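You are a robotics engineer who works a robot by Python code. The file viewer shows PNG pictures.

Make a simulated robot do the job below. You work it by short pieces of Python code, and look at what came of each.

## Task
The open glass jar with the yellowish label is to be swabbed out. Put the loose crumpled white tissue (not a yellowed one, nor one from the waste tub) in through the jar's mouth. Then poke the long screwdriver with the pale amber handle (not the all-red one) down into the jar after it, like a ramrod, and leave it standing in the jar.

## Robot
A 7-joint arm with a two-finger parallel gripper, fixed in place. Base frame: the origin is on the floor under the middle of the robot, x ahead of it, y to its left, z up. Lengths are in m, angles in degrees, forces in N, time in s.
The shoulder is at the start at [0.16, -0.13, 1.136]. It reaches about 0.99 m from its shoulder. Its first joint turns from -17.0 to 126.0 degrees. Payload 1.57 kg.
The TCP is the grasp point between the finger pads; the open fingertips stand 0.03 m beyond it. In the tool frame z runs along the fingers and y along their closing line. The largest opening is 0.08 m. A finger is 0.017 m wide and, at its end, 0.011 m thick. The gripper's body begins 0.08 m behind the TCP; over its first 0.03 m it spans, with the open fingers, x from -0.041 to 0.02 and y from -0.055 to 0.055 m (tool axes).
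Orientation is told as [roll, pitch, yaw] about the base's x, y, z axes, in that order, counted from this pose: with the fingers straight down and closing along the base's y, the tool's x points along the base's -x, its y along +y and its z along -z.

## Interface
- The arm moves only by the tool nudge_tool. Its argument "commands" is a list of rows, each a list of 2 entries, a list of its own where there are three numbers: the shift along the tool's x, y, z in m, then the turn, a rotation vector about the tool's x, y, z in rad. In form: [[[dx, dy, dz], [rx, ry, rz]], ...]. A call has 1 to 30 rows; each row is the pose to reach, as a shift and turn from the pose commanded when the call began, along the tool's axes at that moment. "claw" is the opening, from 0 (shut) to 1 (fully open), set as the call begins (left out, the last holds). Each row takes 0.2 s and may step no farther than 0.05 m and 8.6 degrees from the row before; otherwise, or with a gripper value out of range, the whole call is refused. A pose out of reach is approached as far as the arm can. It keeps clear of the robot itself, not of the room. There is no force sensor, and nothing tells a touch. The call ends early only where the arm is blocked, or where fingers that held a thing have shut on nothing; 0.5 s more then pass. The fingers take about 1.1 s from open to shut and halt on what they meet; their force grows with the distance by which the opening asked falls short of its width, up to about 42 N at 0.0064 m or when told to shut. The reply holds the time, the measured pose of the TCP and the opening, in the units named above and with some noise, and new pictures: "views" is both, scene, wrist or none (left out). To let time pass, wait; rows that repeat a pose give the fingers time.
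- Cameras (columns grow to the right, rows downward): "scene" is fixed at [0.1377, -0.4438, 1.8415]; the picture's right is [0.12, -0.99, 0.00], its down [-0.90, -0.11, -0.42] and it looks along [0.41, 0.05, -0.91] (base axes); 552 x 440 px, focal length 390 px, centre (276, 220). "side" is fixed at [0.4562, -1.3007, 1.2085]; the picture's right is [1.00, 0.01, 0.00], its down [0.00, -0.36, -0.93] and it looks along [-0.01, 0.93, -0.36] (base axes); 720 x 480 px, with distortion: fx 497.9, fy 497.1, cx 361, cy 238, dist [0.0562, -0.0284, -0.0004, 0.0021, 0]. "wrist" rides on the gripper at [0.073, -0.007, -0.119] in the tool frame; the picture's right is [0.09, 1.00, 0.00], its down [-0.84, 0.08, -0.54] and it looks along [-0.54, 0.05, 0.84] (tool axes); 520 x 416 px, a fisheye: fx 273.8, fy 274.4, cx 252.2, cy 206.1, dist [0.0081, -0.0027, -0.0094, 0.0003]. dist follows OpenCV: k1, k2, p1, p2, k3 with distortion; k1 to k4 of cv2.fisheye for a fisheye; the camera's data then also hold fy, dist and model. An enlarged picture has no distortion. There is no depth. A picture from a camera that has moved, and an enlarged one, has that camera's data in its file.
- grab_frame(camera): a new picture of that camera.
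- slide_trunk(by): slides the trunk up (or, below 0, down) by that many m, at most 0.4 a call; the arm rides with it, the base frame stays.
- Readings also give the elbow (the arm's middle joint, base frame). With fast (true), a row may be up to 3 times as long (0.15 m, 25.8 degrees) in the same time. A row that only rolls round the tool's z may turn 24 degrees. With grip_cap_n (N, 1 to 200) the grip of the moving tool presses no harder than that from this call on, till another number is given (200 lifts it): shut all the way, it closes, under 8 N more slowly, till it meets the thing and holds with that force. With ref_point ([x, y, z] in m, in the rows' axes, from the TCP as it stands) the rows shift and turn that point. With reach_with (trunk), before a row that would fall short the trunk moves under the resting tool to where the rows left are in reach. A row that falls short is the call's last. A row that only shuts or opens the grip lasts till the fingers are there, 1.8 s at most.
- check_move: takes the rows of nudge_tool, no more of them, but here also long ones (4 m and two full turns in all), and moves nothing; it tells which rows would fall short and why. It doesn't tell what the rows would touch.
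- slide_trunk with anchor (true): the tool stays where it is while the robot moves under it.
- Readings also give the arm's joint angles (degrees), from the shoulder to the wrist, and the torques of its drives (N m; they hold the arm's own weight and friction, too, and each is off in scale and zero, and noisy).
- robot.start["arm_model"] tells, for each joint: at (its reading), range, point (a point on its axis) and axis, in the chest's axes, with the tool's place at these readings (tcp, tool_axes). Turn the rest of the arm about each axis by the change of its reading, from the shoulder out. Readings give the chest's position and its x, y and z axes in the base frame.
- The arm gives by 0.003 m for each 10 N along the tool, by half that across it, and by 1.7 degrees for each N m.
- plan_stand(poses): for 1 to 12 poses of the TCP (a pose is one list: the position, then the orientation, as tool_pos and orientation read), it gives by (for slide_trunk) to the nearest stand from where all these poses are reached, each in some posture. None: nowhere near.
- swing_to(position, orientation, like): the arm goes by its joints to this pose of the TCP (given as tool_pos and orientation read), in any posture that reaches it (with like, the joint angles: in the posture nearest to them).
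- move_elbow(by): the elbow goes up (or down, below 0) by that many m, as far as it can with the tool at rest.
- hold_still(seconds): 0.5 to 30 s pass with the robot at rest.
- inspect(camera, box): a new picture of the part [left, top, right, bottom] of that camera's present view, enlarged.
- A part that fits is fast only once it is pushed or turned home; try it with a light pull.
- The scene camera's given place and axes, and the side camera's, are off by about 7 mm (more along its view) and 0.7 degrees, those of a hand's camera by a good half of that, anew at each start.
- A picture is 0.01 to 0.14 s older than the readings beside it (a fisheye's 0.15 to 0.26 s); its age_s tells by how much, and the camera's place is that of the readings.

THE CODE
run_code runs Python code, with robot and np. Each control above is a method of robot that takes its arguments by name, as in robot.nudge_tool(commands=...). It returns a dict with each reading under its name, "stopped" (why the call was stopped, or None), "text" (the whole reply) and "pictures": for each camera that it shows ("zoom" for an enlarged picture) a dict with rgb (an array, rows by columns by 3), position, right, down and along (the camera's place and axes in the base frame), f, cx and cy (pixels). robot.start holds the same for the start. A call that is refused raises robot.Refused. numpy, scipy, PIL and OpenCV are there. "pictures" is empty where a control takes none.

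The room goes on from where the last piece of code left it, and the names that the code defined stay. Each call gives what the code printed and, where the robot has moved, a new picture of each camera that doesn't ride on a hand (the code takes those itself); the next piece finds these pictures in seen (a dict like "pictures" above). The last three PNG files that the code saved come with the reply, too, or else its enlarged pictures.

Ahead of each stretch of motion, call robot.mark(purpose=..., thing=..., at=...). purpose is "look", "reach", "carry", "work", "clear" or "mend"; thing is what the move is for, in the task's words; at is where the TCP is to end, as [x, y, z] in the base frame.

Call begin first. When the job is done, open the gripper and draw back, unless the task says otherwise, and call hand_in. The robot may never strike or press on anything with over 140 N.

Request:
begin()

```text
The code runs in /workdir/runs/start0.
t: 0.0
tool_pos: [0.5914, -0.0069, 1.1609]
orientation: [-0.1, 0.0, 0.0]
gripper_width: 0.08
joint angles: [4.6, 12.0, 23.5, 107.5, -5.4, 61.6, 21.1]
joint torques: [-0.19, -13.91, -0.32, -7.72, 0.01, 0.16, 0.04]
elbow: [0.2808, -0.1251, 1.5239]
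trunk travel left (down, up): [-0.711, 0.079]
chest position: [0.16, 0.0001, 1.1359]
chest axes: [[1.0, 0.0002, -0.0004], [-0.0002, 1.0, -0.0003], [0.0004, 0.0003, 1.0]]
at 0 s; pictures: scene, side
```

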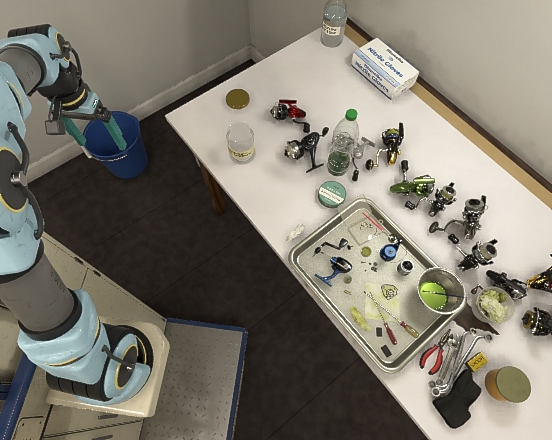

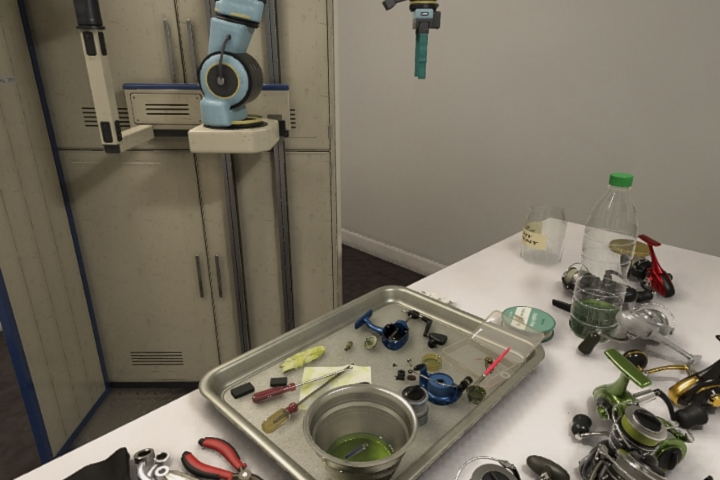

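```python
from PIL import Image
import cv2, json
print(robot.start.keys())
print(robot.start['arm_model'])
for k,v in robot.start['pictures'].items():
    print(k,{a:b for a,b in v.items() if a!='rgb'})
def save(p,name):
    Image.fromarray(p['rgb']).save(name)
Z={}
def insp(cam,box,name):
    r=robot.inspect(camera=cam,box=box)
    p=r['pictures']['zoom']; Z[name]=p; save(p,name+'.png'); 
    print(name,p['rgb'].shape,{a:b for a,b in p.items() if a!='rgb'})
    return p
insp('scene',[200,105,290,177],'s_jar')
insp('scene',[260,200,340,264],'s_tis')
insp('scene',[335,270,445,358],'s_scr')
```

```text
dict_keys(['stopped', 'text', 't', 'tool_pos', 'orientation', 'gripper_width', 'joint angles', 'joint torques', 'elbow', 'trunk travel left (down, up)', 'chest position', 'chest axes', 'pictures', 'arm_model'])
{'at': [4.57, 11.98, 23.52, 107.52, -5.43, 61.58, 21.08], 'range': [[-15.0, 124.0], [-18.0, 155.0], [-147.0, 147.0], [2.0, 147.0], [-164.0, 164.0], [-115.0, 115.0], [-172.0, 172.0]], 'point': [[-0.0005, -0.1303, -0.0996], [-0.0005, -0.1303, 0.0004], [0.0244, -0.1323, 0.1186], [0.1188, -0.1243, 0.3871], [0.2312, -0.0849, 0.3669], [0.4306, -0.0081, 0.2514], [0.4306, -0.0081, 0.1814]], 'axis': [[0.0004, 0.0003, -1.0], [0.0796, 0.9968, 0.0003], [0.2065, -0.0168, 0.9783], [-0.3163, 0.945, 0.083], [0.8208, 0.3164, -0.4756], [-0.3598, 0.933, -0.0002], [0.0005, -0.0001, -1.0]], 'slides': [False, False, False, False, False, False, False], 'tcp': [0.4307, -0.0081, 0.0264], 'tool_axes': [[-1.0, -0.0001, -0.0005], [-0.0001, 1.0, -0.0001], [0.0005, -0.0001, -1.0]]}
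scene {'position': array([ 0.1377, -0.4438,  1.8415]), 'right': array([ 0.1179, -0.993 ,  0.    ]), 'down': array([-0.9029, -0.1072, -0.4163]), 'along': array([ 0.4134,  0.0491, -0.9092]), 'f': 390.5, 'cx': 276.0, 'cy': 220.0, 'age_s': 0.013}
wrist {'position': array([ 0.5182, -0.0158,  1.2794]), 'right': array([-0.0939,  0.9956,  0.0015]), 'down': array([0.8375, 0.0782, 0.5409]), 'along': array([ 0.5384,  0.0521, -0.8411]), 'f': 273.8, 'cx': 252.2, 'cy': 206.1, 'fy': 274.4, 'dist': array([ 0.0081, -0.0027, -0.0094,  0.0003]), 'model': 'fisheye', 'age_s': 0.223}
side {'position': array([ 0.4562, -1.3007,  1.2085]), 'right': array([1.    , 0.0075, 0.    ]), 'down': array([ 0.0027, -0.3604, -0.9328]), 'along': array([-0.007 ,  0.9328, -0.3605]), 'f': 497.9, 'cx': 361.0, 'cy': 238.0, 'fy': 497.1, 'dist': array([ 0.0562, -0.0284, -0.0004,  0.0021,  0.    ]), 'model': 'radial', 'age_s': 0.032}
s_jar (440, 552, 3) {'position': array([ 0.1377, -0.4438,  1.8415]), 'right': array([ 0.1179, -0.993 ,  0.    ]), 'down': array([-0.9029, -0.1072, -0.4163]), 'along': array([ 0.4134,  0.0491, -0.9092]), 'f': 2386.3, 'cx': 465.4, 'cy': 702.8, 'age_s': 0.013}
s_tis (440, 552, 3) {'position': array([ 0.1377, -0.4438,  1.8415]), 'right': array([ 0.1179, -0.993 ,  0.    ]), 'down': array([-0.9029, -0.1072, -0.4163]), 'along': array([ 0.4134,  0.0491, -0.9092]), 'f': 2684.6, 'cx': 111.0, 'cy': 137.5, 'age_s': 0.013}
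s_scr (440, 552, 3) {'position': array([ 0.1377, -0.4438,  1.8415]), 'right': array([ 0.1179, -0.993 ,  0.    ]), 'down': array([-0.9029, -0.1072, -0.4163]), 'along': array([ 0.4134,  0.0491, -0.9092]), 'f': 1952.4, 'cx': -294.0, 'cy': -250.0, 'age_s': 0.013}
at 0 s; pictures: s_jar.png, s_tis.png, s_scr.png
```

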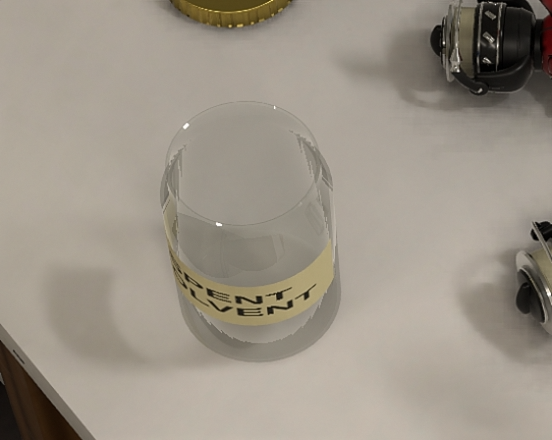

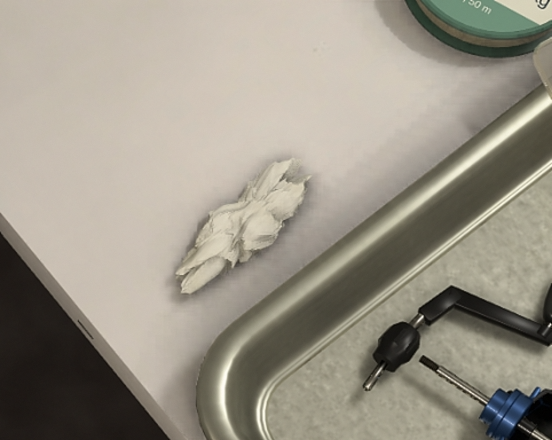

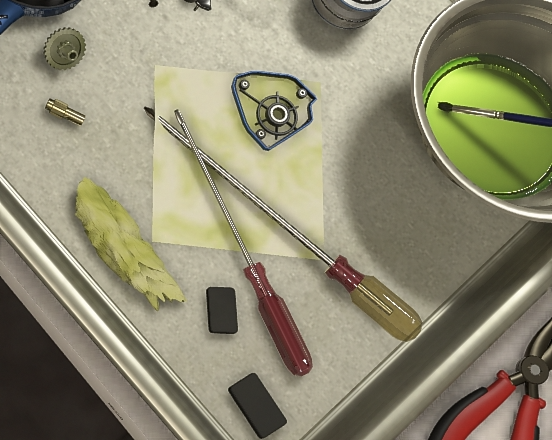

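```python
insp('side',[490,185,610,275],'d_jar')
insp('side',[385,265,475,325],'d_tis')
insp('side',[235,345,375,445],'d_scr')
```

```text
d_jar (482, 720, 3) {'position': array([ 0.4562, -1.3007,  1.2085]), 'right': array([1.    , 0.0075, 0.    ]), 'down': array([ 0.0027, -0.3604, -0.9328]), 'along': array([-0.007 ,  0.9328, -0.3605]), 'f': 2677.3, 'cx': -644.4, 'cy': 283.8, 'age_s': 0.032}
d_tis (482, 720, 3) {'position': array([ 0.4562, -1.3007,  1.2085]), 'right': array([1.    , 0.0075, 0.    ]), 'down': array([ 0.0027, -0.3604, -0.9328]), 'along': array([-0.007 ,  0.9328, -0.3605]), 'f': 3998.0, 'cx': -191.8, 'cy': -216.6, 'age_s': 0.032}
d_scr (482, 720, 3) {'position': array([ 0.4562, -1.3007,  1.2085]), 'right': array([1.    , 0.0075, 0.    ]), 'down': array([ 0.0027, -0.3604, -0.9328]), 'along': array([-0.007 ,  0.9328, -0.3605]), 'f': 2426.8, 'cx': 632.0, 'cy': -520.3, 'age_s': 0.032}
at 0 s; pictures: d_jar.png, d_tis.png, d_scr.png
```

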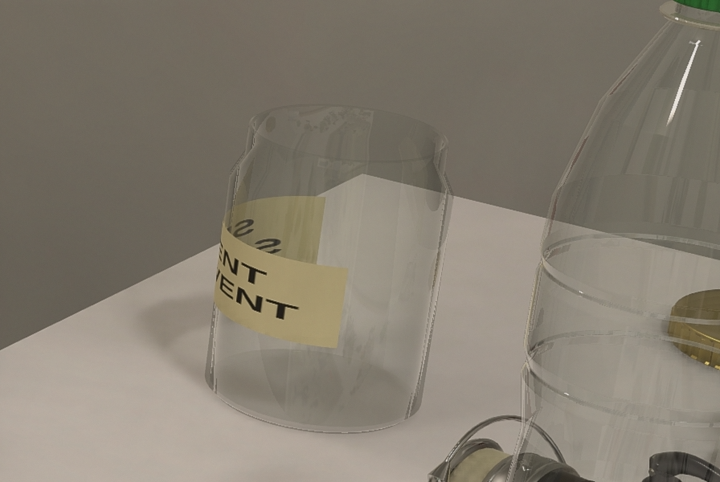

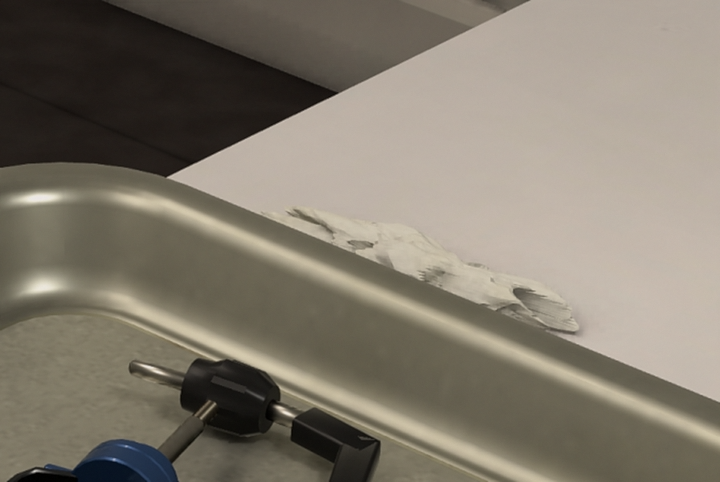

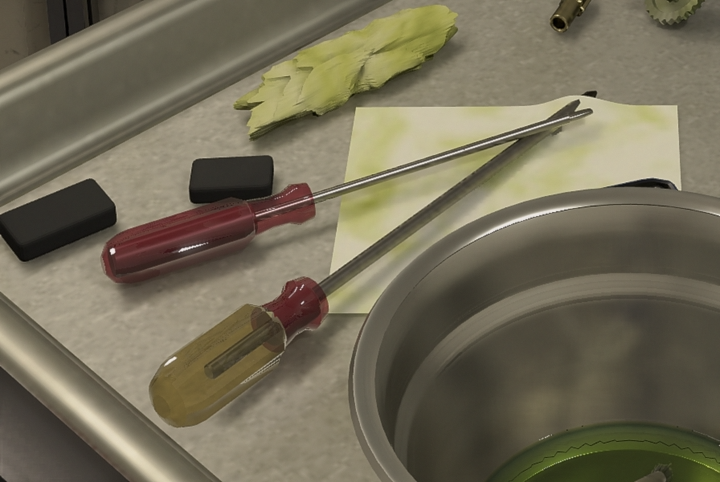

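```python
insp('scene',[355,283,395,315],'s_cross')
insp('side',[305,352,365,392],'d_cross')
save(robot.start['pictures']['wrist'],'w0.png')
```

```text
s_cross (440, 552, 3) {'position': array([ 0.1377, -0.4438,  1.8415]), 'right': array([ 0.1179, -0.993 ,  0.    ]), 'down': array([-0.9029, -0.1072, -0.4163]), 'along': array([ 0.4134,  0.0491, -0.9092]), 'f': 5369.1, 'cx': -1085.2, 'cy': -866.2, 'age_s': 0.013}
d_cross (482, 720, 3) {'position': array([ 0.4562, -1.3007,  1.2085]), 'right': array([1.    , 0.0075, 0.    ]), 'down': array([ 0.0027, -0.3604, -0.9328]), 'along': array([-0.007 ,  0.9328, -0.3605]), 'f': 5986.4, 'cx': 672.5, 'cy': -1366.9, 'age_s': 0.032}
at 0 s; pictures: s_cross.png, d_cross.png, w0.png
```

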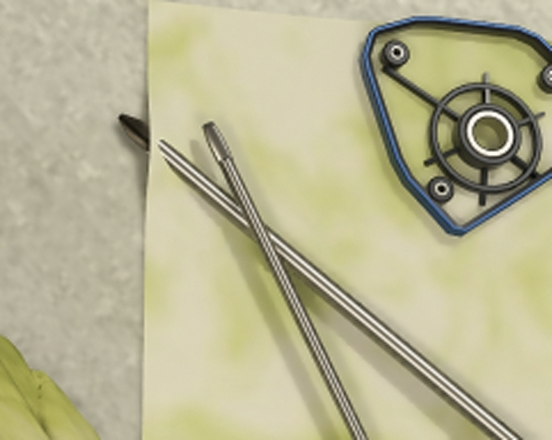

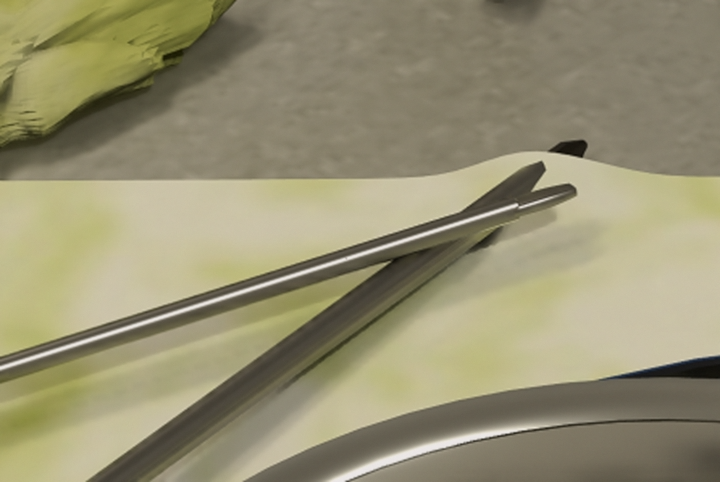

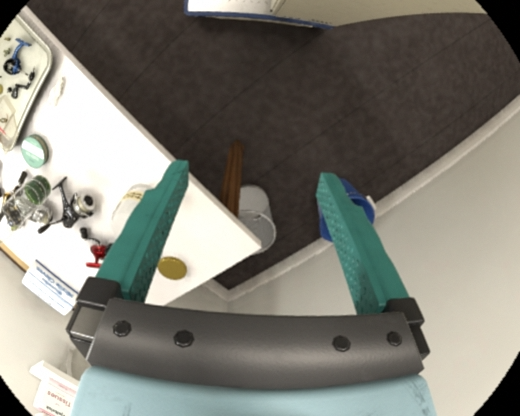

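```python
from scipy.spatial.transform import Rotation as Rot
from scipy.optimize import least_squares
np.set_printoptions(precision=4,suppress=True,linewidth=160)
def ray(p,uv):
    fx=p['f']; fy=p.get('fy',fx)
    K=np.array([[fx,0,p['cx']],[0,fy,p['cy']],[0,0,1.]])
    pt=np.array([[uv]],float)
    m=p.get('model')
    if m=='fisheye': x,y=cv2.fisheye.undistortPoints(pt,K,np.array(p['dist'],float))[0,0]
    elif m=='radial': x,y=cv2.undistortPoints(pt,K,np.array(p['dist'],float))[0,0]
    else: x,y=(uv[0]-p['cx'])/fx,(uv[1]-p['cy'])/fy
    d=x*np.array(p['right'])+y*np.array(p['down'])+np.array(p['along'])
    return np.array(p['position'],float),d/np.linalg.norm(d)
def proj(p,X):
    X=np.atleast_2d(X)-np.array(p['position'])
    c=np.stack([X@p['right'],X@p['down'],X@p['along']],1)
    fx=p['f']; fy=p.get('fy',fx)
    K=np.array([[fx,0,p['cx']],[0,fy,p['cy']],[0,0,1.]])
    m=p.get('model')
    if m=='fisheye': return cv2.fisheye.projectPoints(c[None].astype(float),np.zeros(3),np.zeros(3),K,np.array(p['dist'],float))[0].reshape(-1,2)
    d=np.array(p['dist'],float) if m=='radial' else np.zeros(5)
    return cv2.projectPoints(c.astype(float),np.zeros(3),np.zeros(3),K,d)[0].reshape(-1,2)
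def tri(*obs):
    A=np.zeros((3,3));b=np.zeros(3);rs=[]
    for p,uv in obs:
        o,d=ray(p,uv);M=np.eye(3)-np.outer(d,d);A+=M;b+=M@o;rs.append((o,M))
    X=np.linalg.solve(A,b)
    return X,[round(float(np.linalg.norm(M@(X-o))),4) for o,M in rs]
def onz(p,uv,z):
    o,d=ray(p,uv);return o+d*(z-o[2])/d[2]
P0=robot.start['pictures']
print('jar mouth',tri((Z['s_jar'],(243,163)),(Z['d_jar'],(348,134))))
print('jar bottom',tri((Z['s_jar'],(260,292)),(Z['d_jar'],(312,390))))
print('corner',tri((P0['scene'],(165,116)),(Z['d_jar'],(362,174))), tri((P0['scene'],(165,116)),(Z['d_jar'],(362,174)),(P0['wrist'],(261,246))))
print('tissue end',tri((Z['s_tis'],(302,172)),(Z['d_tis'],(572,315))))
print('tissue end2',tri((Z['s_tis'],(181,284)),(Z['d_tis'],(272,212))))
print('amber tip',tri((Z['s_cross'],(120,116)),(Z['d_cross'],(586,143))))
print('red tip',tri((Z['s_cross'],(209,123)),(Z['d_cross'],(576,189))))
print('amber collar',tri((Z['s_scr'],(333,264)),(Z['d_scr'],(320,292))))
print('amber end',tri((Z['s_scr'],(416,333)),(Z['d_scr'],(160,408))))
print('red collar',tri((Z['s_scr'],(252,265)),(Z['d_scr'],(312,198))))
print('red end',tri((Z['s_scr'],(303,373)),(Z['d_scr'],(106,262))))
print('paper',tri((Z['s_scr'],(155,66)),(Z['d_scr'],(678,105))),tri((Z['s_scr'],(152,241)),(Z['d_scr'],(356,107))))
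```

```text
jar mouth (array([ 0.859 , -0.2459,  0.8693]), [0.0019, 0.0019])
jar bottom (array([ 0.8598, -0.2452,  0.7543]), [0.0026, 0.0026])
corner (array([0.9809, 0.0467, 0.7528]), [0.0022, 0.0022]) (array([0.9808, 0.0494, 0.75  ]), [0.0046, 0.0009, 0.0043])
tissue end (array([ 0.6273, -0.471 ,  0.7542]), [0.0017, 0.0017])
tissue end2 (array([ 0.564 , -0.4237,  0.7576]), [0.0008, 0.0008])
amber tip (array([ 0.4407, -0.6574,  0.7534]), [0.0004, 0.0004])
red tip (array([ 0.4399, -0.6745,  0.7586]), [0.0004, 0.0004])
amber collar (array([ 0.3654, -0.76  ,  0.7598]), [0.001, 0.001])
amber end (array([ 0.3319, -0.8041,  0.76  ]), [0.0011, 0.0011])
red collar (array([ 0.3588, -0.7169,  0.7582]), [0.0003, 0.0003])
red end (array([ 0.3048, -0.7444,  0.7574]), [0.0007, 0.0007])
paper (array([ 0.4659, -0.6631,  0.7525]), [0.0001, 0.0001]) (array([ 0.366 , -0.6639,  0.7521]), [0.0009, 0.0009])
at 0 s; pictures: none, as the robot has not moved
```

```python
insp('scene',[20,60,150,164],'s_grip')
insp('side',[355,0,490,90],'d_grip')
insp('wrist',[130,120,390,328],'w_grip')
```

```text
s_grip (440, 552, 3) {'position': array([ 0.1377, -0.4438,  1.8415]), 'right': array([ 0.1179, -0.993 ,  0.    ]), 'down': array([-0.9029, -0.1072, -0.4163]), 'along': array([ 0.4134,  0.0491, -0.9092]), 'f': 1652.0, 'cx': 1084.1, 'cy': 676.9, 'age_s': 0.013}
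d_grip (482, 720, 3) {'position': array([ 0.4562, -1.3007,  1.2085]), 'right': array([1.    , 0.0075, 0.    ]), 'down': array([ 0.0027, -0.3604, -0.9328]), 'along': array([-0.007 ,  0.9328, -0.3605]), 'f': 2678.2, 'cx': 33.2, 'cy': 1269.9, 'age_s': 0.032}
w_grip (520, 520, 3) {'position': array([ 0.5182, -0.0158,  1.2794]), 'right': array([-0.0939,  0.9956,  0.0015]), 'down': array([0.8375, 0.0782, 0.5409]), 'along': array([ 0.5384,  0.0521, -0.8411]), 'f': 468.8, 'cx': 241.3, 'cy': 220.3, 'age_s': 0.223}
at 0 s; pictures: s_grip.png, d_grip.png, w_grip.png
```

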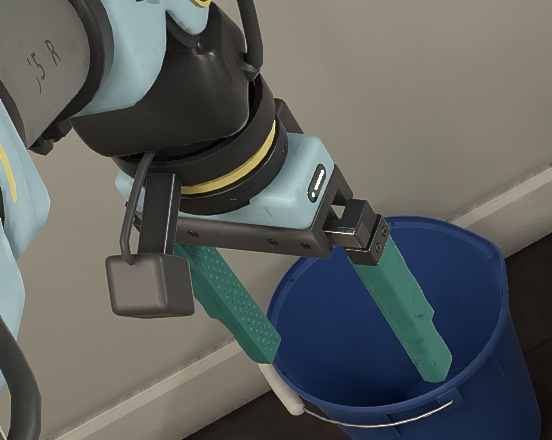

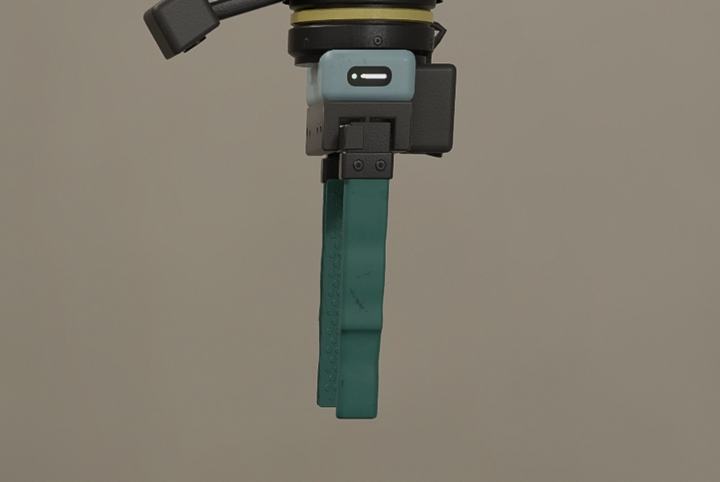

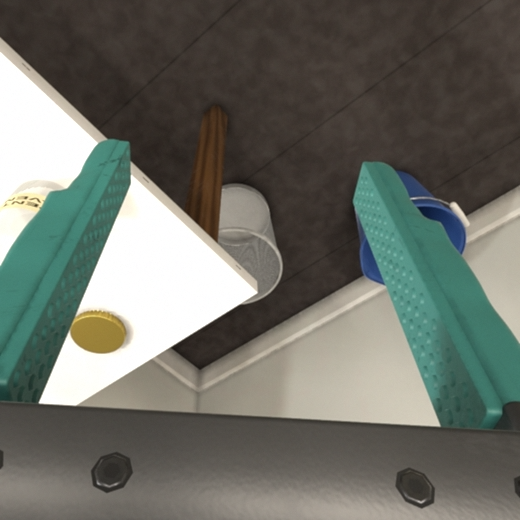

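```python
insp('scene',[275,185,515,377],'s_tray')
insp('scene',[195,70,395,230],'s_jarsur')
insp('side',[190,260,520,480],'d_tray')
```

```text
s_tray (440, 552, 3) {'position': array([ 0.1377, -0.4438,  1.8415]), 'right': array([ 0.1179, -0.993 ,  0.    ]), 'down': array([-0.9029, -0.1072, -0.4163]), 'along': array([ 0.4134,  0.0491, -0.9092]), 'f': 894.9, 'cx': 3.3, 'cy': 80.2, 'age_s': 0.013}
s_jarsur (440, 552, 3) {'position': array([ 0.1377, -0.4438,  1.8415]), 'right': array([ 0.1179, -0.993 ,  0.    ]), 'down': array([-0.9029, -0.1072, -0.4163]), 'along': array([ 0.4134,  0.0491, -0.9092]), 'f': 1073.8, 'cx': 223.8, 'cy': 412.5, 'age_s': 0.013}
d_tray (482, 720, 3) {'position': array([ 0.4562, -1.3007,  1.2085]), 'right': array([1.    , 0.0075, 0.    ]), 'down': array([ 0.0027, -0.3604, -0.9328]), 'along': array([-0.007 ,  0.9328, -0.3605]), 'f': 1092.5, 'cx': 373.6, 'cy': -46.1, 'age_s': 0.032}
at 0 s; pictures: s_tray.png, s_jarsur.png, d_tray.png
```

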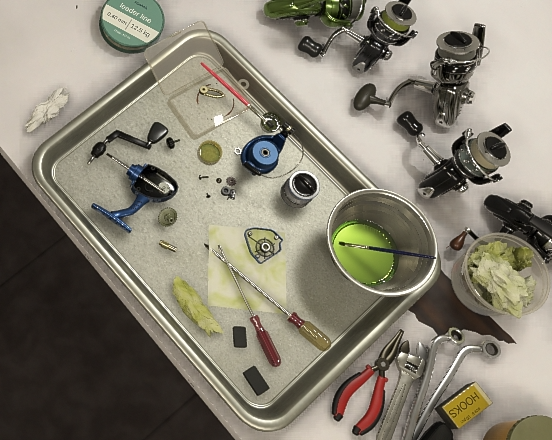

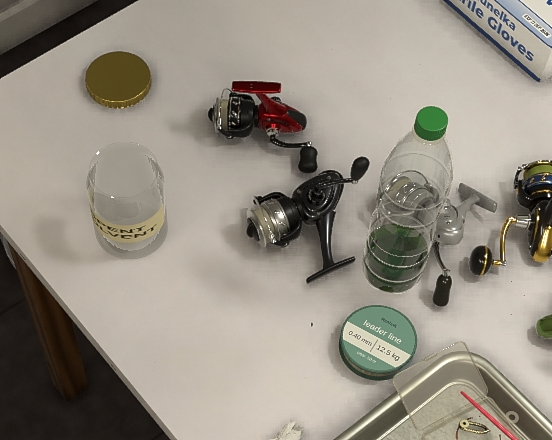

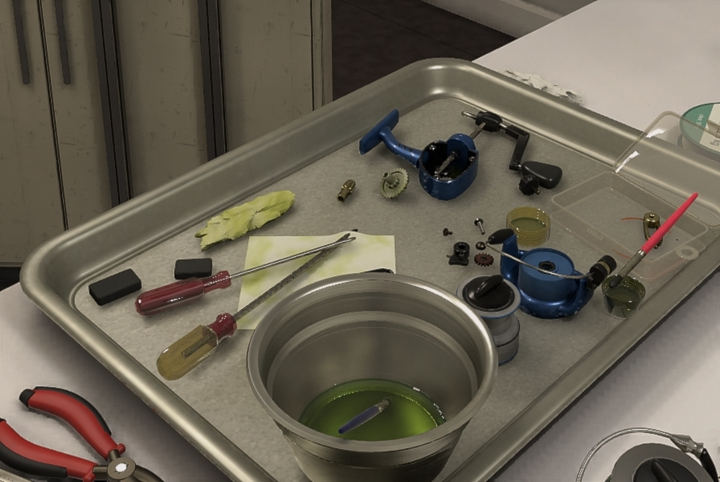

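```python
R0=np.diag([-1.,1,-1])
def Rof(o): return Rot.from_euler('xyz',o,degrees=True).as_matrix()@R0
def oof(R): return Rot.from_matrix(R@R0.T).as_euler('xyz',degrees=True)
p0=np.array(robot.start['tool_pos']);Rs=Rof(robot.start['orientation'])
for s in (-1,1):
    pts=np.array([[x,s*y,0.03] for x in (-.0085,.0085) for y in (.04,.051)])@Rs.T+p0
    for n in ('s_grip','d_grip','w_grip'):
        print(s,n,proj(Z[n],pts).round(1).tolist())
print('cap',tri((Z['s_jarsur'],(432,119)),(P0['side'],(622,176))))
print('cup',tri((Z['s_tray'],(383,243)),(Z['d_tray'],(372,355))))
print('lid',tri((Z['s_jarsur'],(118,76)),(P0['side'],(628,246))))
print('spool',tri((Z['s_jarsur'],(377,338)),(P0['side'],(528,319))))
print('brush',tri((Z['s_tray'],(201,64)),(Z['d_tray'],(697,194))))
for z in (0.765,0.77,0.775,0.78):
    print(z,'scene outer edge',onz(Z['s_tis'],(240,316),z),onz(Z['s_tis'],(500,105),z),'side',onz(Z['d_tis'],(200,190),z),onz(Z['d_tis'],(700,389),z))
```

```text
-1 s_grip [[429.2, 360.5], [449.8, 362.5], [419.9, 387.7], [440.7, 389.8]]
-1 d_grip [[375.9, 421.2], [378.7, 422.8], [337.8, 421.2], [340.3, 422.7]]
-1 w_grip [[132.2, 180.2], [101.0, 177.7], [130.6, 135.7], [97.6, 132.8]]
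1 s_grip [[279.8, 345.6], [259.4, 343.6], [269.3, 372.6], [248.7, 370.5]]
1 d_grip [[357.0, 410.6], [354.6, 409.2], [321.2, 410.6], [319.1, 409.2]]
1 w_grip [[352.7, 198.1], [382.1, 200.5], [363.6, 155.7], [394.6, 158.4]]
cap (array([ 0.8398, -0.5611,  1.0232]), [0.0005, 0.0005])
cup (array([ 0.4509, -0.8522,  0.8142]), [0.0012, 0.0012])
lid (array([ 1.0786, -0.1941,  0.7648]), [0.0044, 0.0044])
spool (array([ 0.7368, -0.5474,  0.7697]), [0.0009, 0.0009])
brush (array([ 0.6781, -0.6432,  0.7738]), [0.0006, 0.0006])
0.765 scene outer edge [ 0.5502 -0.4504  0.765 ] [ 0.6633 -0.5551  0.765 ] side [ 0.5451 -0.4272  0.765 ] [ 0.6475 -0.523   0.765 ]
0.77 scene outer edge [ 0.5483 -0.4504  0.77  ] [ 0.6608 -0.5546  0.77  ] side [ 0.5441 -0.437   0.77  ] [ 0.6454 -0.5318  0.77  ]
0.775 scene outer edge [ 0.5464 -0.4503  0.775 ] [ 0.6584 -0.5541  0.775 ] side [ 0.5431 -0.4469  0.775 ] [ 0.6432 -0.5406  0.775 ]
0.78 scene outer edge [ 0.5445 -0.4503  0.78  ] [ 0.6559 -0.5536  0.78  ] side [ 0.5421 -0.4567  0.78  ] [ 0.6411 -0.5493  0.78  ]
at 0 s; pictures: none, as the robot has not moved
```

```python
from PIL import ImageDraw
def topview(p,c,half,z,name=None,N=600,grid=0.01,marks=()):
    # image right = -y, up = +x
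    u=(np.arange(N)+.5)/N*2*half-half
    Y=c[1]-u[None,:].repeat(N,0); X=c[0]-u[:,None].repeat(N,1)
    uv=proj(p,np.stack([X.ravel(),Y.ravel(),np.full(N*N,z)],1)).reshape(N,N,2).astype(np.float32)
    im=Image.fromarray(cv2.remap(p['rgb'],uv[...,0]-.5,uv[...,1]-.5,cv2.INTER_CUBIC))
    d=ImageDraw.Draw(im,'RGBA');s=N/(2*half)
    for k in range(int(np.ceil((c[0]-half)/grid)),int((c[0]+half)/grid)+1):
        r=(c[0]+half-k*grid)*s; d.line([(0,r),(N,r)],fill=(0,0,255,45)); d.text((2,r),'%.2f'%(k*grid),fill=(0,0,255,255))
    for k in range(int(np.ceil((c[1]-half)/grid)),int(np.floor((c[1]+half)/grid))+1):
        q=(c[1]+half-k*grid)*s; d.line([(q,0),(q,N)],fill=(0,0,255,45))
        if k%2==0:d.text((q,2),'%.2f'%(k*grid),fill=(0,0,255,255))
    for m in marks:
        d.line([((c[1]+half-a[1])*s,(c[0]+half-a[0])*s) for a in m],fill=(255,0,0,255))
    if name: im.save(name)
    return im
topview(Z['s_tis'],(0.595,-0.45),0.06,0.759,'tv_tis.png')
topview(Z['s_scr'],(0.375,-0.745),0.11,0.76,'tv_scr.png')
# jar fit
def circ(c,r,n=60):
    t=np.linspace(0,2*np.pi,n);return np.array(c)+r*np.stack([np.cos(t),np.sin(t),0*t],1)
def overlay(p,curves,name=None,scale=1):
    im=Image.fromarray(p['rgb']); im=im.resize((im.width*scale,im.height*scale),Image.BICUBIC); d=ImageDraw.Draw(im)
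    for c in curves:
        uv=proj(p,c)*scale
        if len(uv)==1: x,y=uv[0]; d.ellipse([x-2,y-2,x+2,y+2],outline=(255,0,0))
        else: d.line([tuple(a) for a in uv],fill=(255,0,0))
    if name: im.save(name)
    return im
def hcat(ims,name):
    o=Image.new('RGB',(sum(i.width for i in ims),max(i.height for i in ims)));x=0
    for i in ims:o.paste(i,(x,0));x+=i.width
    o.save(name)
cs=[circ((0.859,-0.2455,0.869),0.0365),circ((0.859,-0.2455,0.752),0.042)]
hcat([overlay(Z['s_jar'],cs),overlay(Z['d_jar'],cs)],'jarfit.png')
r=robot.grab_frame(camera='wrist');print(r.keys(),r['text'])
def Rt(yaw,tilt):  # tilt>0: fingers point outward along the yaw direction
    return Rof([0,-tilt,yaw])
cmd=[p0.copy(),Rof([0,0,0])]
def rel(p,R):
    return [(cmd[1].T@(np.array(p)-cmd[0])).tolist(),Rot.from_matrix(cmd[1].T@R).as_rotvec().tolist()]
plan=[((0.63,-0.47,0.87),Rt(-39,-20)),((0.608,-0.455,0.782),Rt(-39,-20)),((0.62,-0.45,0.88),Rt(-39,-15)),((0.84,-0.24,0.96),Rt(-20,50)),((0.84,-0.24,0.9),Rt(-20,50)),((0.78,-0.23,0.97),Rt(-20,50)),
((0.55,-0.52,0.97),Rt(-70,20)),((0.346,-0.786,0.88),Rt(-126.6,0)),((0.346,-0.786,0.785),Rt(-126.6,0)),((0.32,-0.82,0.82),Rt(-126.6,12)),((0.32,-0.82,0.92),Rt(-126.6,20)),((0.6,-0.5,1.03),Rt(-70,60)),((0.84,-0.24,1.06),Rt(-20,90)),((0.84,-0.24,0.915),Rt(-20,90))]
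print(robot.check_move(commands=[rel(*a) for a in plan])['text'])
```

```text
dict_keys(['stopped', 'text', 'taken', 'pictures']) taken
every row is in reach
at 0 s; pictures: scene, side, tv_tis.png, tv_scr.png, jarfit.png
```

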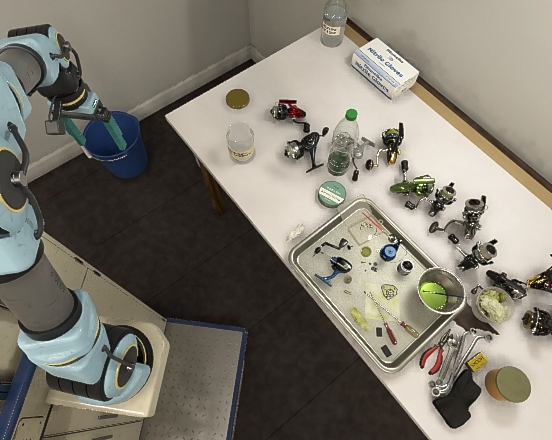

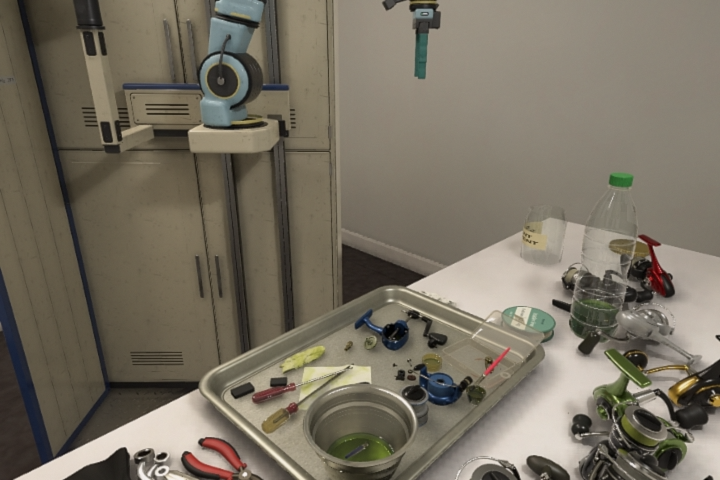

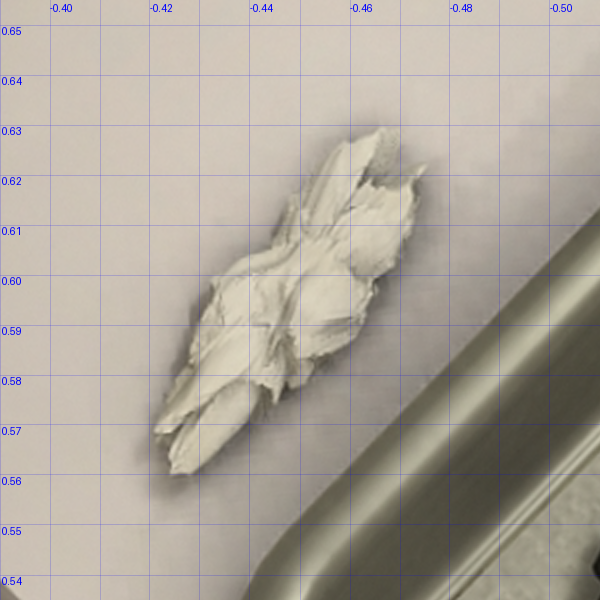

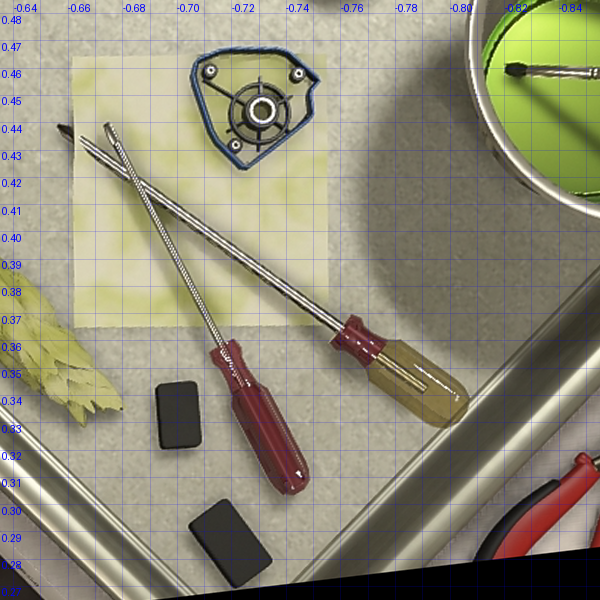

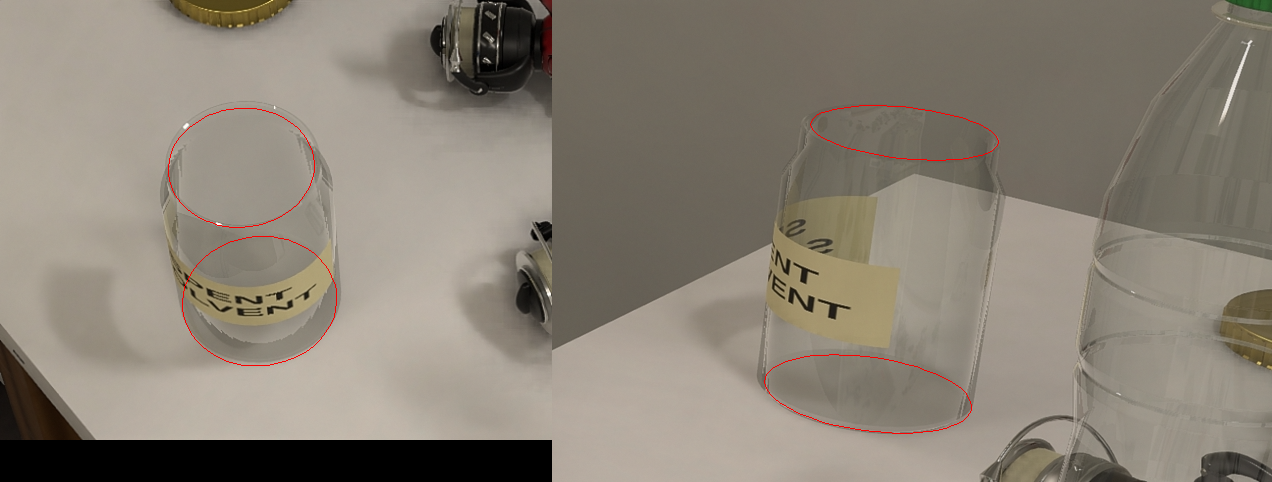

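```python
from scipy.interpolate import PchipInterpolator, CubicSpline
from scipy.spatial.transform import RotationSpline
LOG=[]
def path(wps,v=0.04,w=7.5,ramp=2.0):
    P=[cmd[0]]+[np.array(a,float) for a,b in wps]; Rr=Rot.from_matrix([cmd[1]]+[b for a,b in wps])
    P=np.array(P)
    c=np.maximum(np.linalg.norm(np.diff(P,axis=0),axis=1)/v,np.degrees((Rr[:-1].inv()*Rr[1:]).magnitude())/w)
    s=np.r_[0,np.cumsum(np.maximum(c,1e-4))]
    fp=PchipInterpolator(s,P); fr=RotationSpline(s,Rr)
    u=np.linspace(0,s[-1],800);pp=fp(u);rr=fr(u)
    c=np.maximum(np.linalg.norm(np.diff(pp,axis=0),axis=1)/v,np.degrees((rr[:-1].inv()*rr[1:]).magnitude())/w)
    L=np.r_[0,np.cumsum(c+1e-12)]
    n=max(2,int(np.ceil(L[-1]+ramp)))
    k=np.arange(n)+.5; sp=np.minimum(1,np.minimum(k,n-k)/ramp)
    f=np.cumsum(sp)/sp.sum()
    uu=np.interp(f*L[-1],L,u)
    return [(fp(a),fr(a).as_matrix()) for a in uu]
def send(poses,**kw):
    r=robot.nudge_tool(commands=[rel(*a) for a in poses],**kw)
    cmd[0],cmd[1]=np.array(poses[-1][0]),poses[-1][1]
    LOG.append(r)
    print('rows',len(poses),'stopped',r['stopped'],'t',r['t'],'pos',r['tool_pos'],'cmd',cmd[0],'ori',r['orientation'],'cmd',oof(cmd[1]).round(1),'w',r['gripper_width'])
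    print('  q',r['joint angles'],'tau',r['joint torques'],'elbow',r['elbow'],'chest',r['chest position'])
    return r
def go(wps,v=0.04,w=7.5,ramp=2.0,**kw): return send(path(wps,v,w,ramp),**kw)
Rg=Rt(-39,-20)
ax=np.array([np.cos(np.radians(-39)),np.sin(np.radians(-39)),0]);nn=np.array([-ax[1],ax[0],0])
tipg=np.array([0.595,-0.448,0.756])+0.005*nn+0.002*ax
G=tipg-0.03*Rg[:,2]
pre=G-0.065*Rg[:,2]
ps=path([((0.615,-0.40,0.95),Rt(-33,-17)),(pre,Rg)])
print(G,pre,len(ps),robot.check_move(commands=[rel(*a) for a in ps])['text'])
robot.mark(purpose='reach',thing='loose crumpled white tissue',at=G.tolist())
r=send(ps,claw=0.05/0.08)
W1=robot.grab_frame(camera='wrist')['pictures']['wrist'];save(W1,'w1.png')
insp('wrist',[170,70,330,230],'w1z')
insp('side',[390,200,510,320],'d1z')
```

```text
[ 0.6077 -0.4518  0.7842] [ 0.625  -0.4658  0.8453] 17 every row is in reach
rows 17 stopped None t 4.5 pos [0.6251, -0.4675, 0.8473] cmd [ 0.625  -0.4658  0.8453] ori [0.0, 19.9, -38.9] cmd [  0.  20. -39.] w 0.0499
  q [37.4, 62.1, 2.1, 74.0, -1.2, 63.8, 3.5] tau [-0.38, -27.78, -0.77, -6.02, 0.0, 0.35, -0.05] elbow [0.4559, -0.3552, 1.2876] chest [0.1604, -0.0005, 1.1358]
w1z (520, 520, 3) {'position': array([ 0.5992, -0.4541,  0.9847]), 'right': array([0.5557, 0.8309, 0.0293]), 'down': array([ 0.8065, -0.5473,  0.224 ]), 'along': array([ 0.2021, -0.1008, -0.9742]), 'f': 791.3, 'cx': 267.5, 'cy': 445.2, 'age_s': 0.195}
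d1z (482, 720, 3) {'position': array([ 0.4562, -1.3007,  1.2085]), 'right': array([1.    , 0.0075, 0.    ]), 'down': array([ 0.0027, -0.3604, -0.9328]), 'along': array([-0.007 ,  0.9328, -0.3605]), 'f': 2000.3, 'cx': 4.5, 'cy': 152.5, 'age_s': 0.037}
at 5 s; pictures: scene, side, w1.png, w1z.png, d1z.png
```

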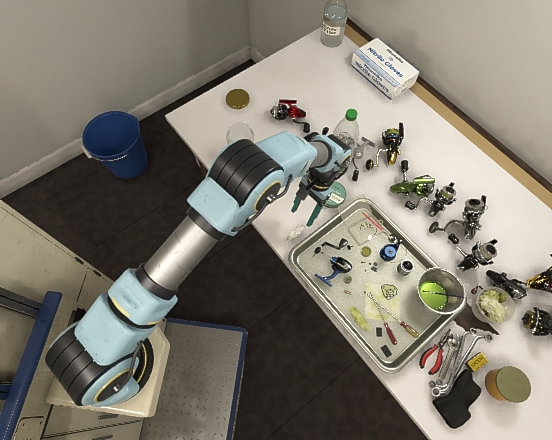

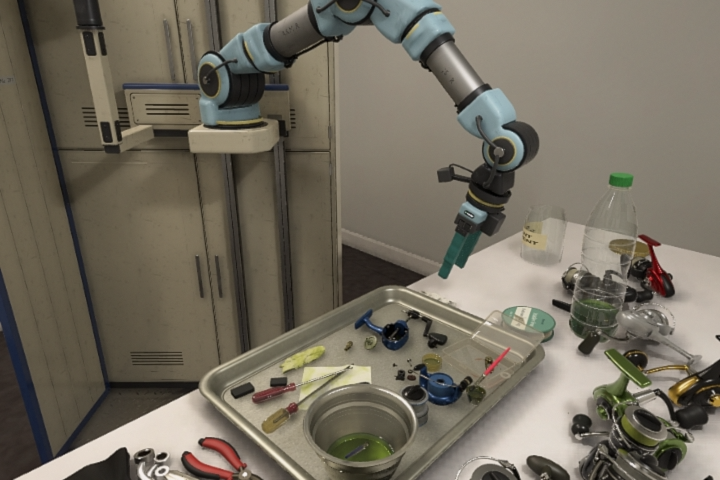

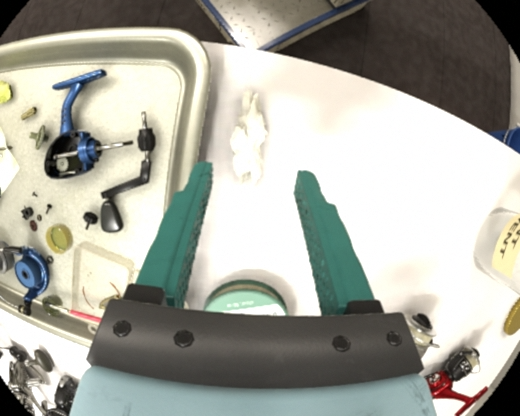

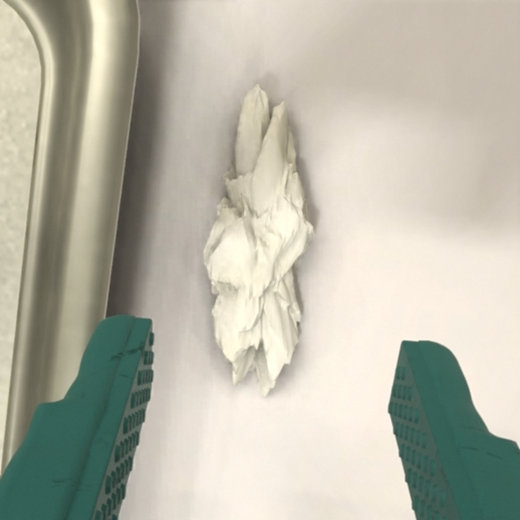

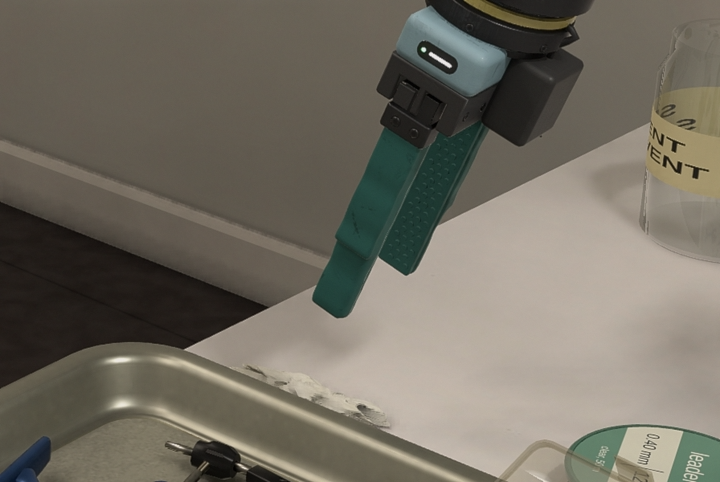

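```python
cmd[0]=cmd[0]+np.array([-0.0002,-0.0013,0.0015])
insp('scene',[270,185,345,245],'s1z')
def fingers(p,R,w,hx=0.0075):
    out=[]
    for s in (-1,1):
        pts=np.array([[-hx,s*w/2,.03],[hx,s*w/2,.03],[hx,s*(w/2+.011),.03],[-hx,s*(w/2+.011),.03],[-hx,s*w/2,.03]])
        out.append(pts@R.T+p)
    return out
f=fingers(cmd[0],cmd[1],0.05)
hcat([overlay(Z[n],f) for n in ('s1z','d1z','w1z')],'ov.png')
print('near tip',tri((Z['s_tis'],(186,292)),(Z['w1z'],(257,86))))
print('far tip',tri((Z['s_tis'],(311,175)),(Z['w1z'],(235,384))), tri((Z['s_tis'],(293,158)),(Z['w1z'],(265,395))))
topview(Z['w1z'],(0.595,-0.45),0.06,0.759,'tv_tis2.png',marks=fingers(G,Rg,0.05))
for z in (0.77,0.775): print(onz(Z['w1z'],(135,80),z),onz(Z['w1z'],(108,300),z))
```

```text
s1z (440, 552, 3) {'position': array([ 0.1377, -0.4438,  1.8415]), 'right': array([ 0.1179, -0.993 ,  0.    ]), 'down': array([-0.9029, -0.1072, -0.4163]), 'along': array([ 0.4134,  0.0491, -0.9092]), 'f': 2863.5, 'cx': 45.0, 'cy': 256.7, 'age_s': 0.018}
near tip (array([ 0.5625, -0.4255,  0.755 ]), [0.0006, 0.0006])
far tip (array([ 0.6269, -0.4757,  0.7488]), [0.0004, 0.0004]) (array([ 0.6344, -0.4685,  0.749 ]), [0.002, 0.002])
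[ 0.547  -0.4516  0.77  ] [ 0.587  -0.4894  0.77  ]
[ 0.5482 -0.4516  0.775 ] [ 0.5873 -0.4886  0.775 ]
at 5 s; pictures: s1z.png, ov.png, tv_tis2.png
```

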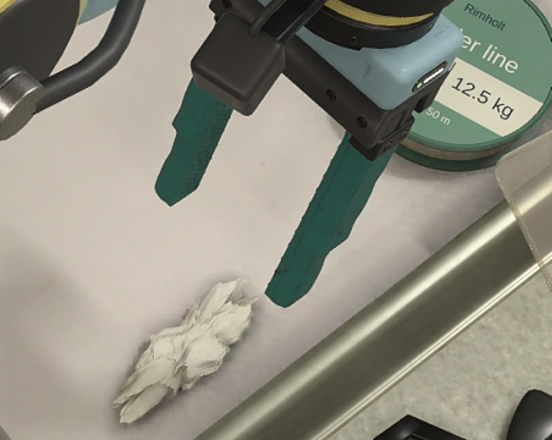

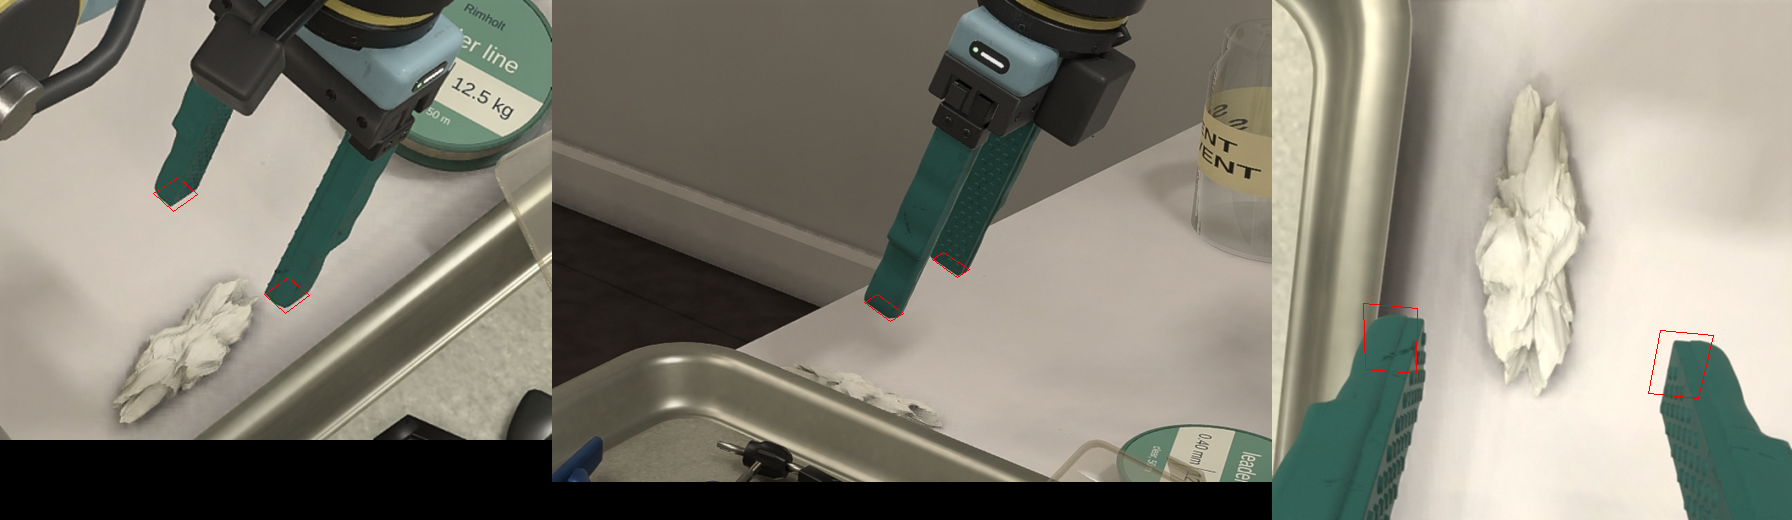

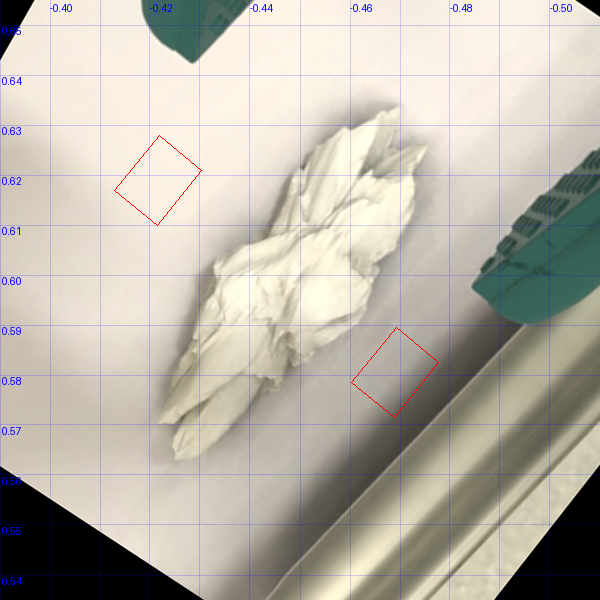

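```python
G=G+0.001*nn+np.array([0,0,-0.0005])
robot.mark(purpose='reach',thing='loose crumpled white tissue',at=G.tolist())
r=go([(G,Rg)],v=0.02)
r=send([(G,Rg)],claw=0.0,grip_cap_n=10)
insp('wrist',[170,90,330,250],'w2z')
insp('side',[390,230,510,320],'d2z')
```

```text
rows 6 stopped None t 6.0 pos [0.6087, -0.4503, 0.783] cmd [ 0.6083 -0.4511  0.7837] ori [-0.2, 20.0, -38.9] cmd [  0.  20. -39.] w 0.0499
  q [37.1, 66.5, 2.0, 77.3, -1.2, 56.2, 3.7] tau [-1.01, -28.43, -0.41, -5.33, 0.07, 0.32, -0.03] elbow [0.4687, -0.3617, 1.2613] chest [0.1604, -0.0005, 1.1358]
rows 1 stopped None t 9.4 pos [0.6083, -0.4505, 0.7828] cmd [ 0.6083 -0.4511  0.7837] ori [0.1, 20.2, -38.8] cmd [  0.  20. -39.] w 0.0049
  q [37.3, 66.6, 2.1, 77.1, -1.1, 56.4, 3.5] tau [0.22, -27.69, -0.69, -5.74, -0.06, 0.39, 0.04] elbow [0.4662, -0.3627, 1.2611] chest [0.1604, -0.0005, 1.1358]
w2z (520, 520, 3) {'position': array([ 0.5825, -0.4392,  0.9202]), 'right': array([0.5582, 0.8291, 0.0322]), 'down': array([ 0.8054, -0.5507,  0.2193]), 'along': array([ 0.1995, -0.0966, -0.9751]), 'f': 811.9, 'cx': 267.5, 'cy': 380.8, 'age_s': 0.211}
d2z (482, 720, 3) {'position': array([ 0.4562, -1.3007,  1.2085]), 'right': array([1.    , 0.0075, 0.    ]), 'down': array([ 0.0027, -0.3604, -0.9328]), 'along': array([-0.007 ,  0.9328, -0.3605]), 'f': 2667.7, 'cx': -114.0, 'cy': 42.6, 'age_s': 0.02}
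at 9 s; pictures: scene, side, w2z.png, d2z.png
```

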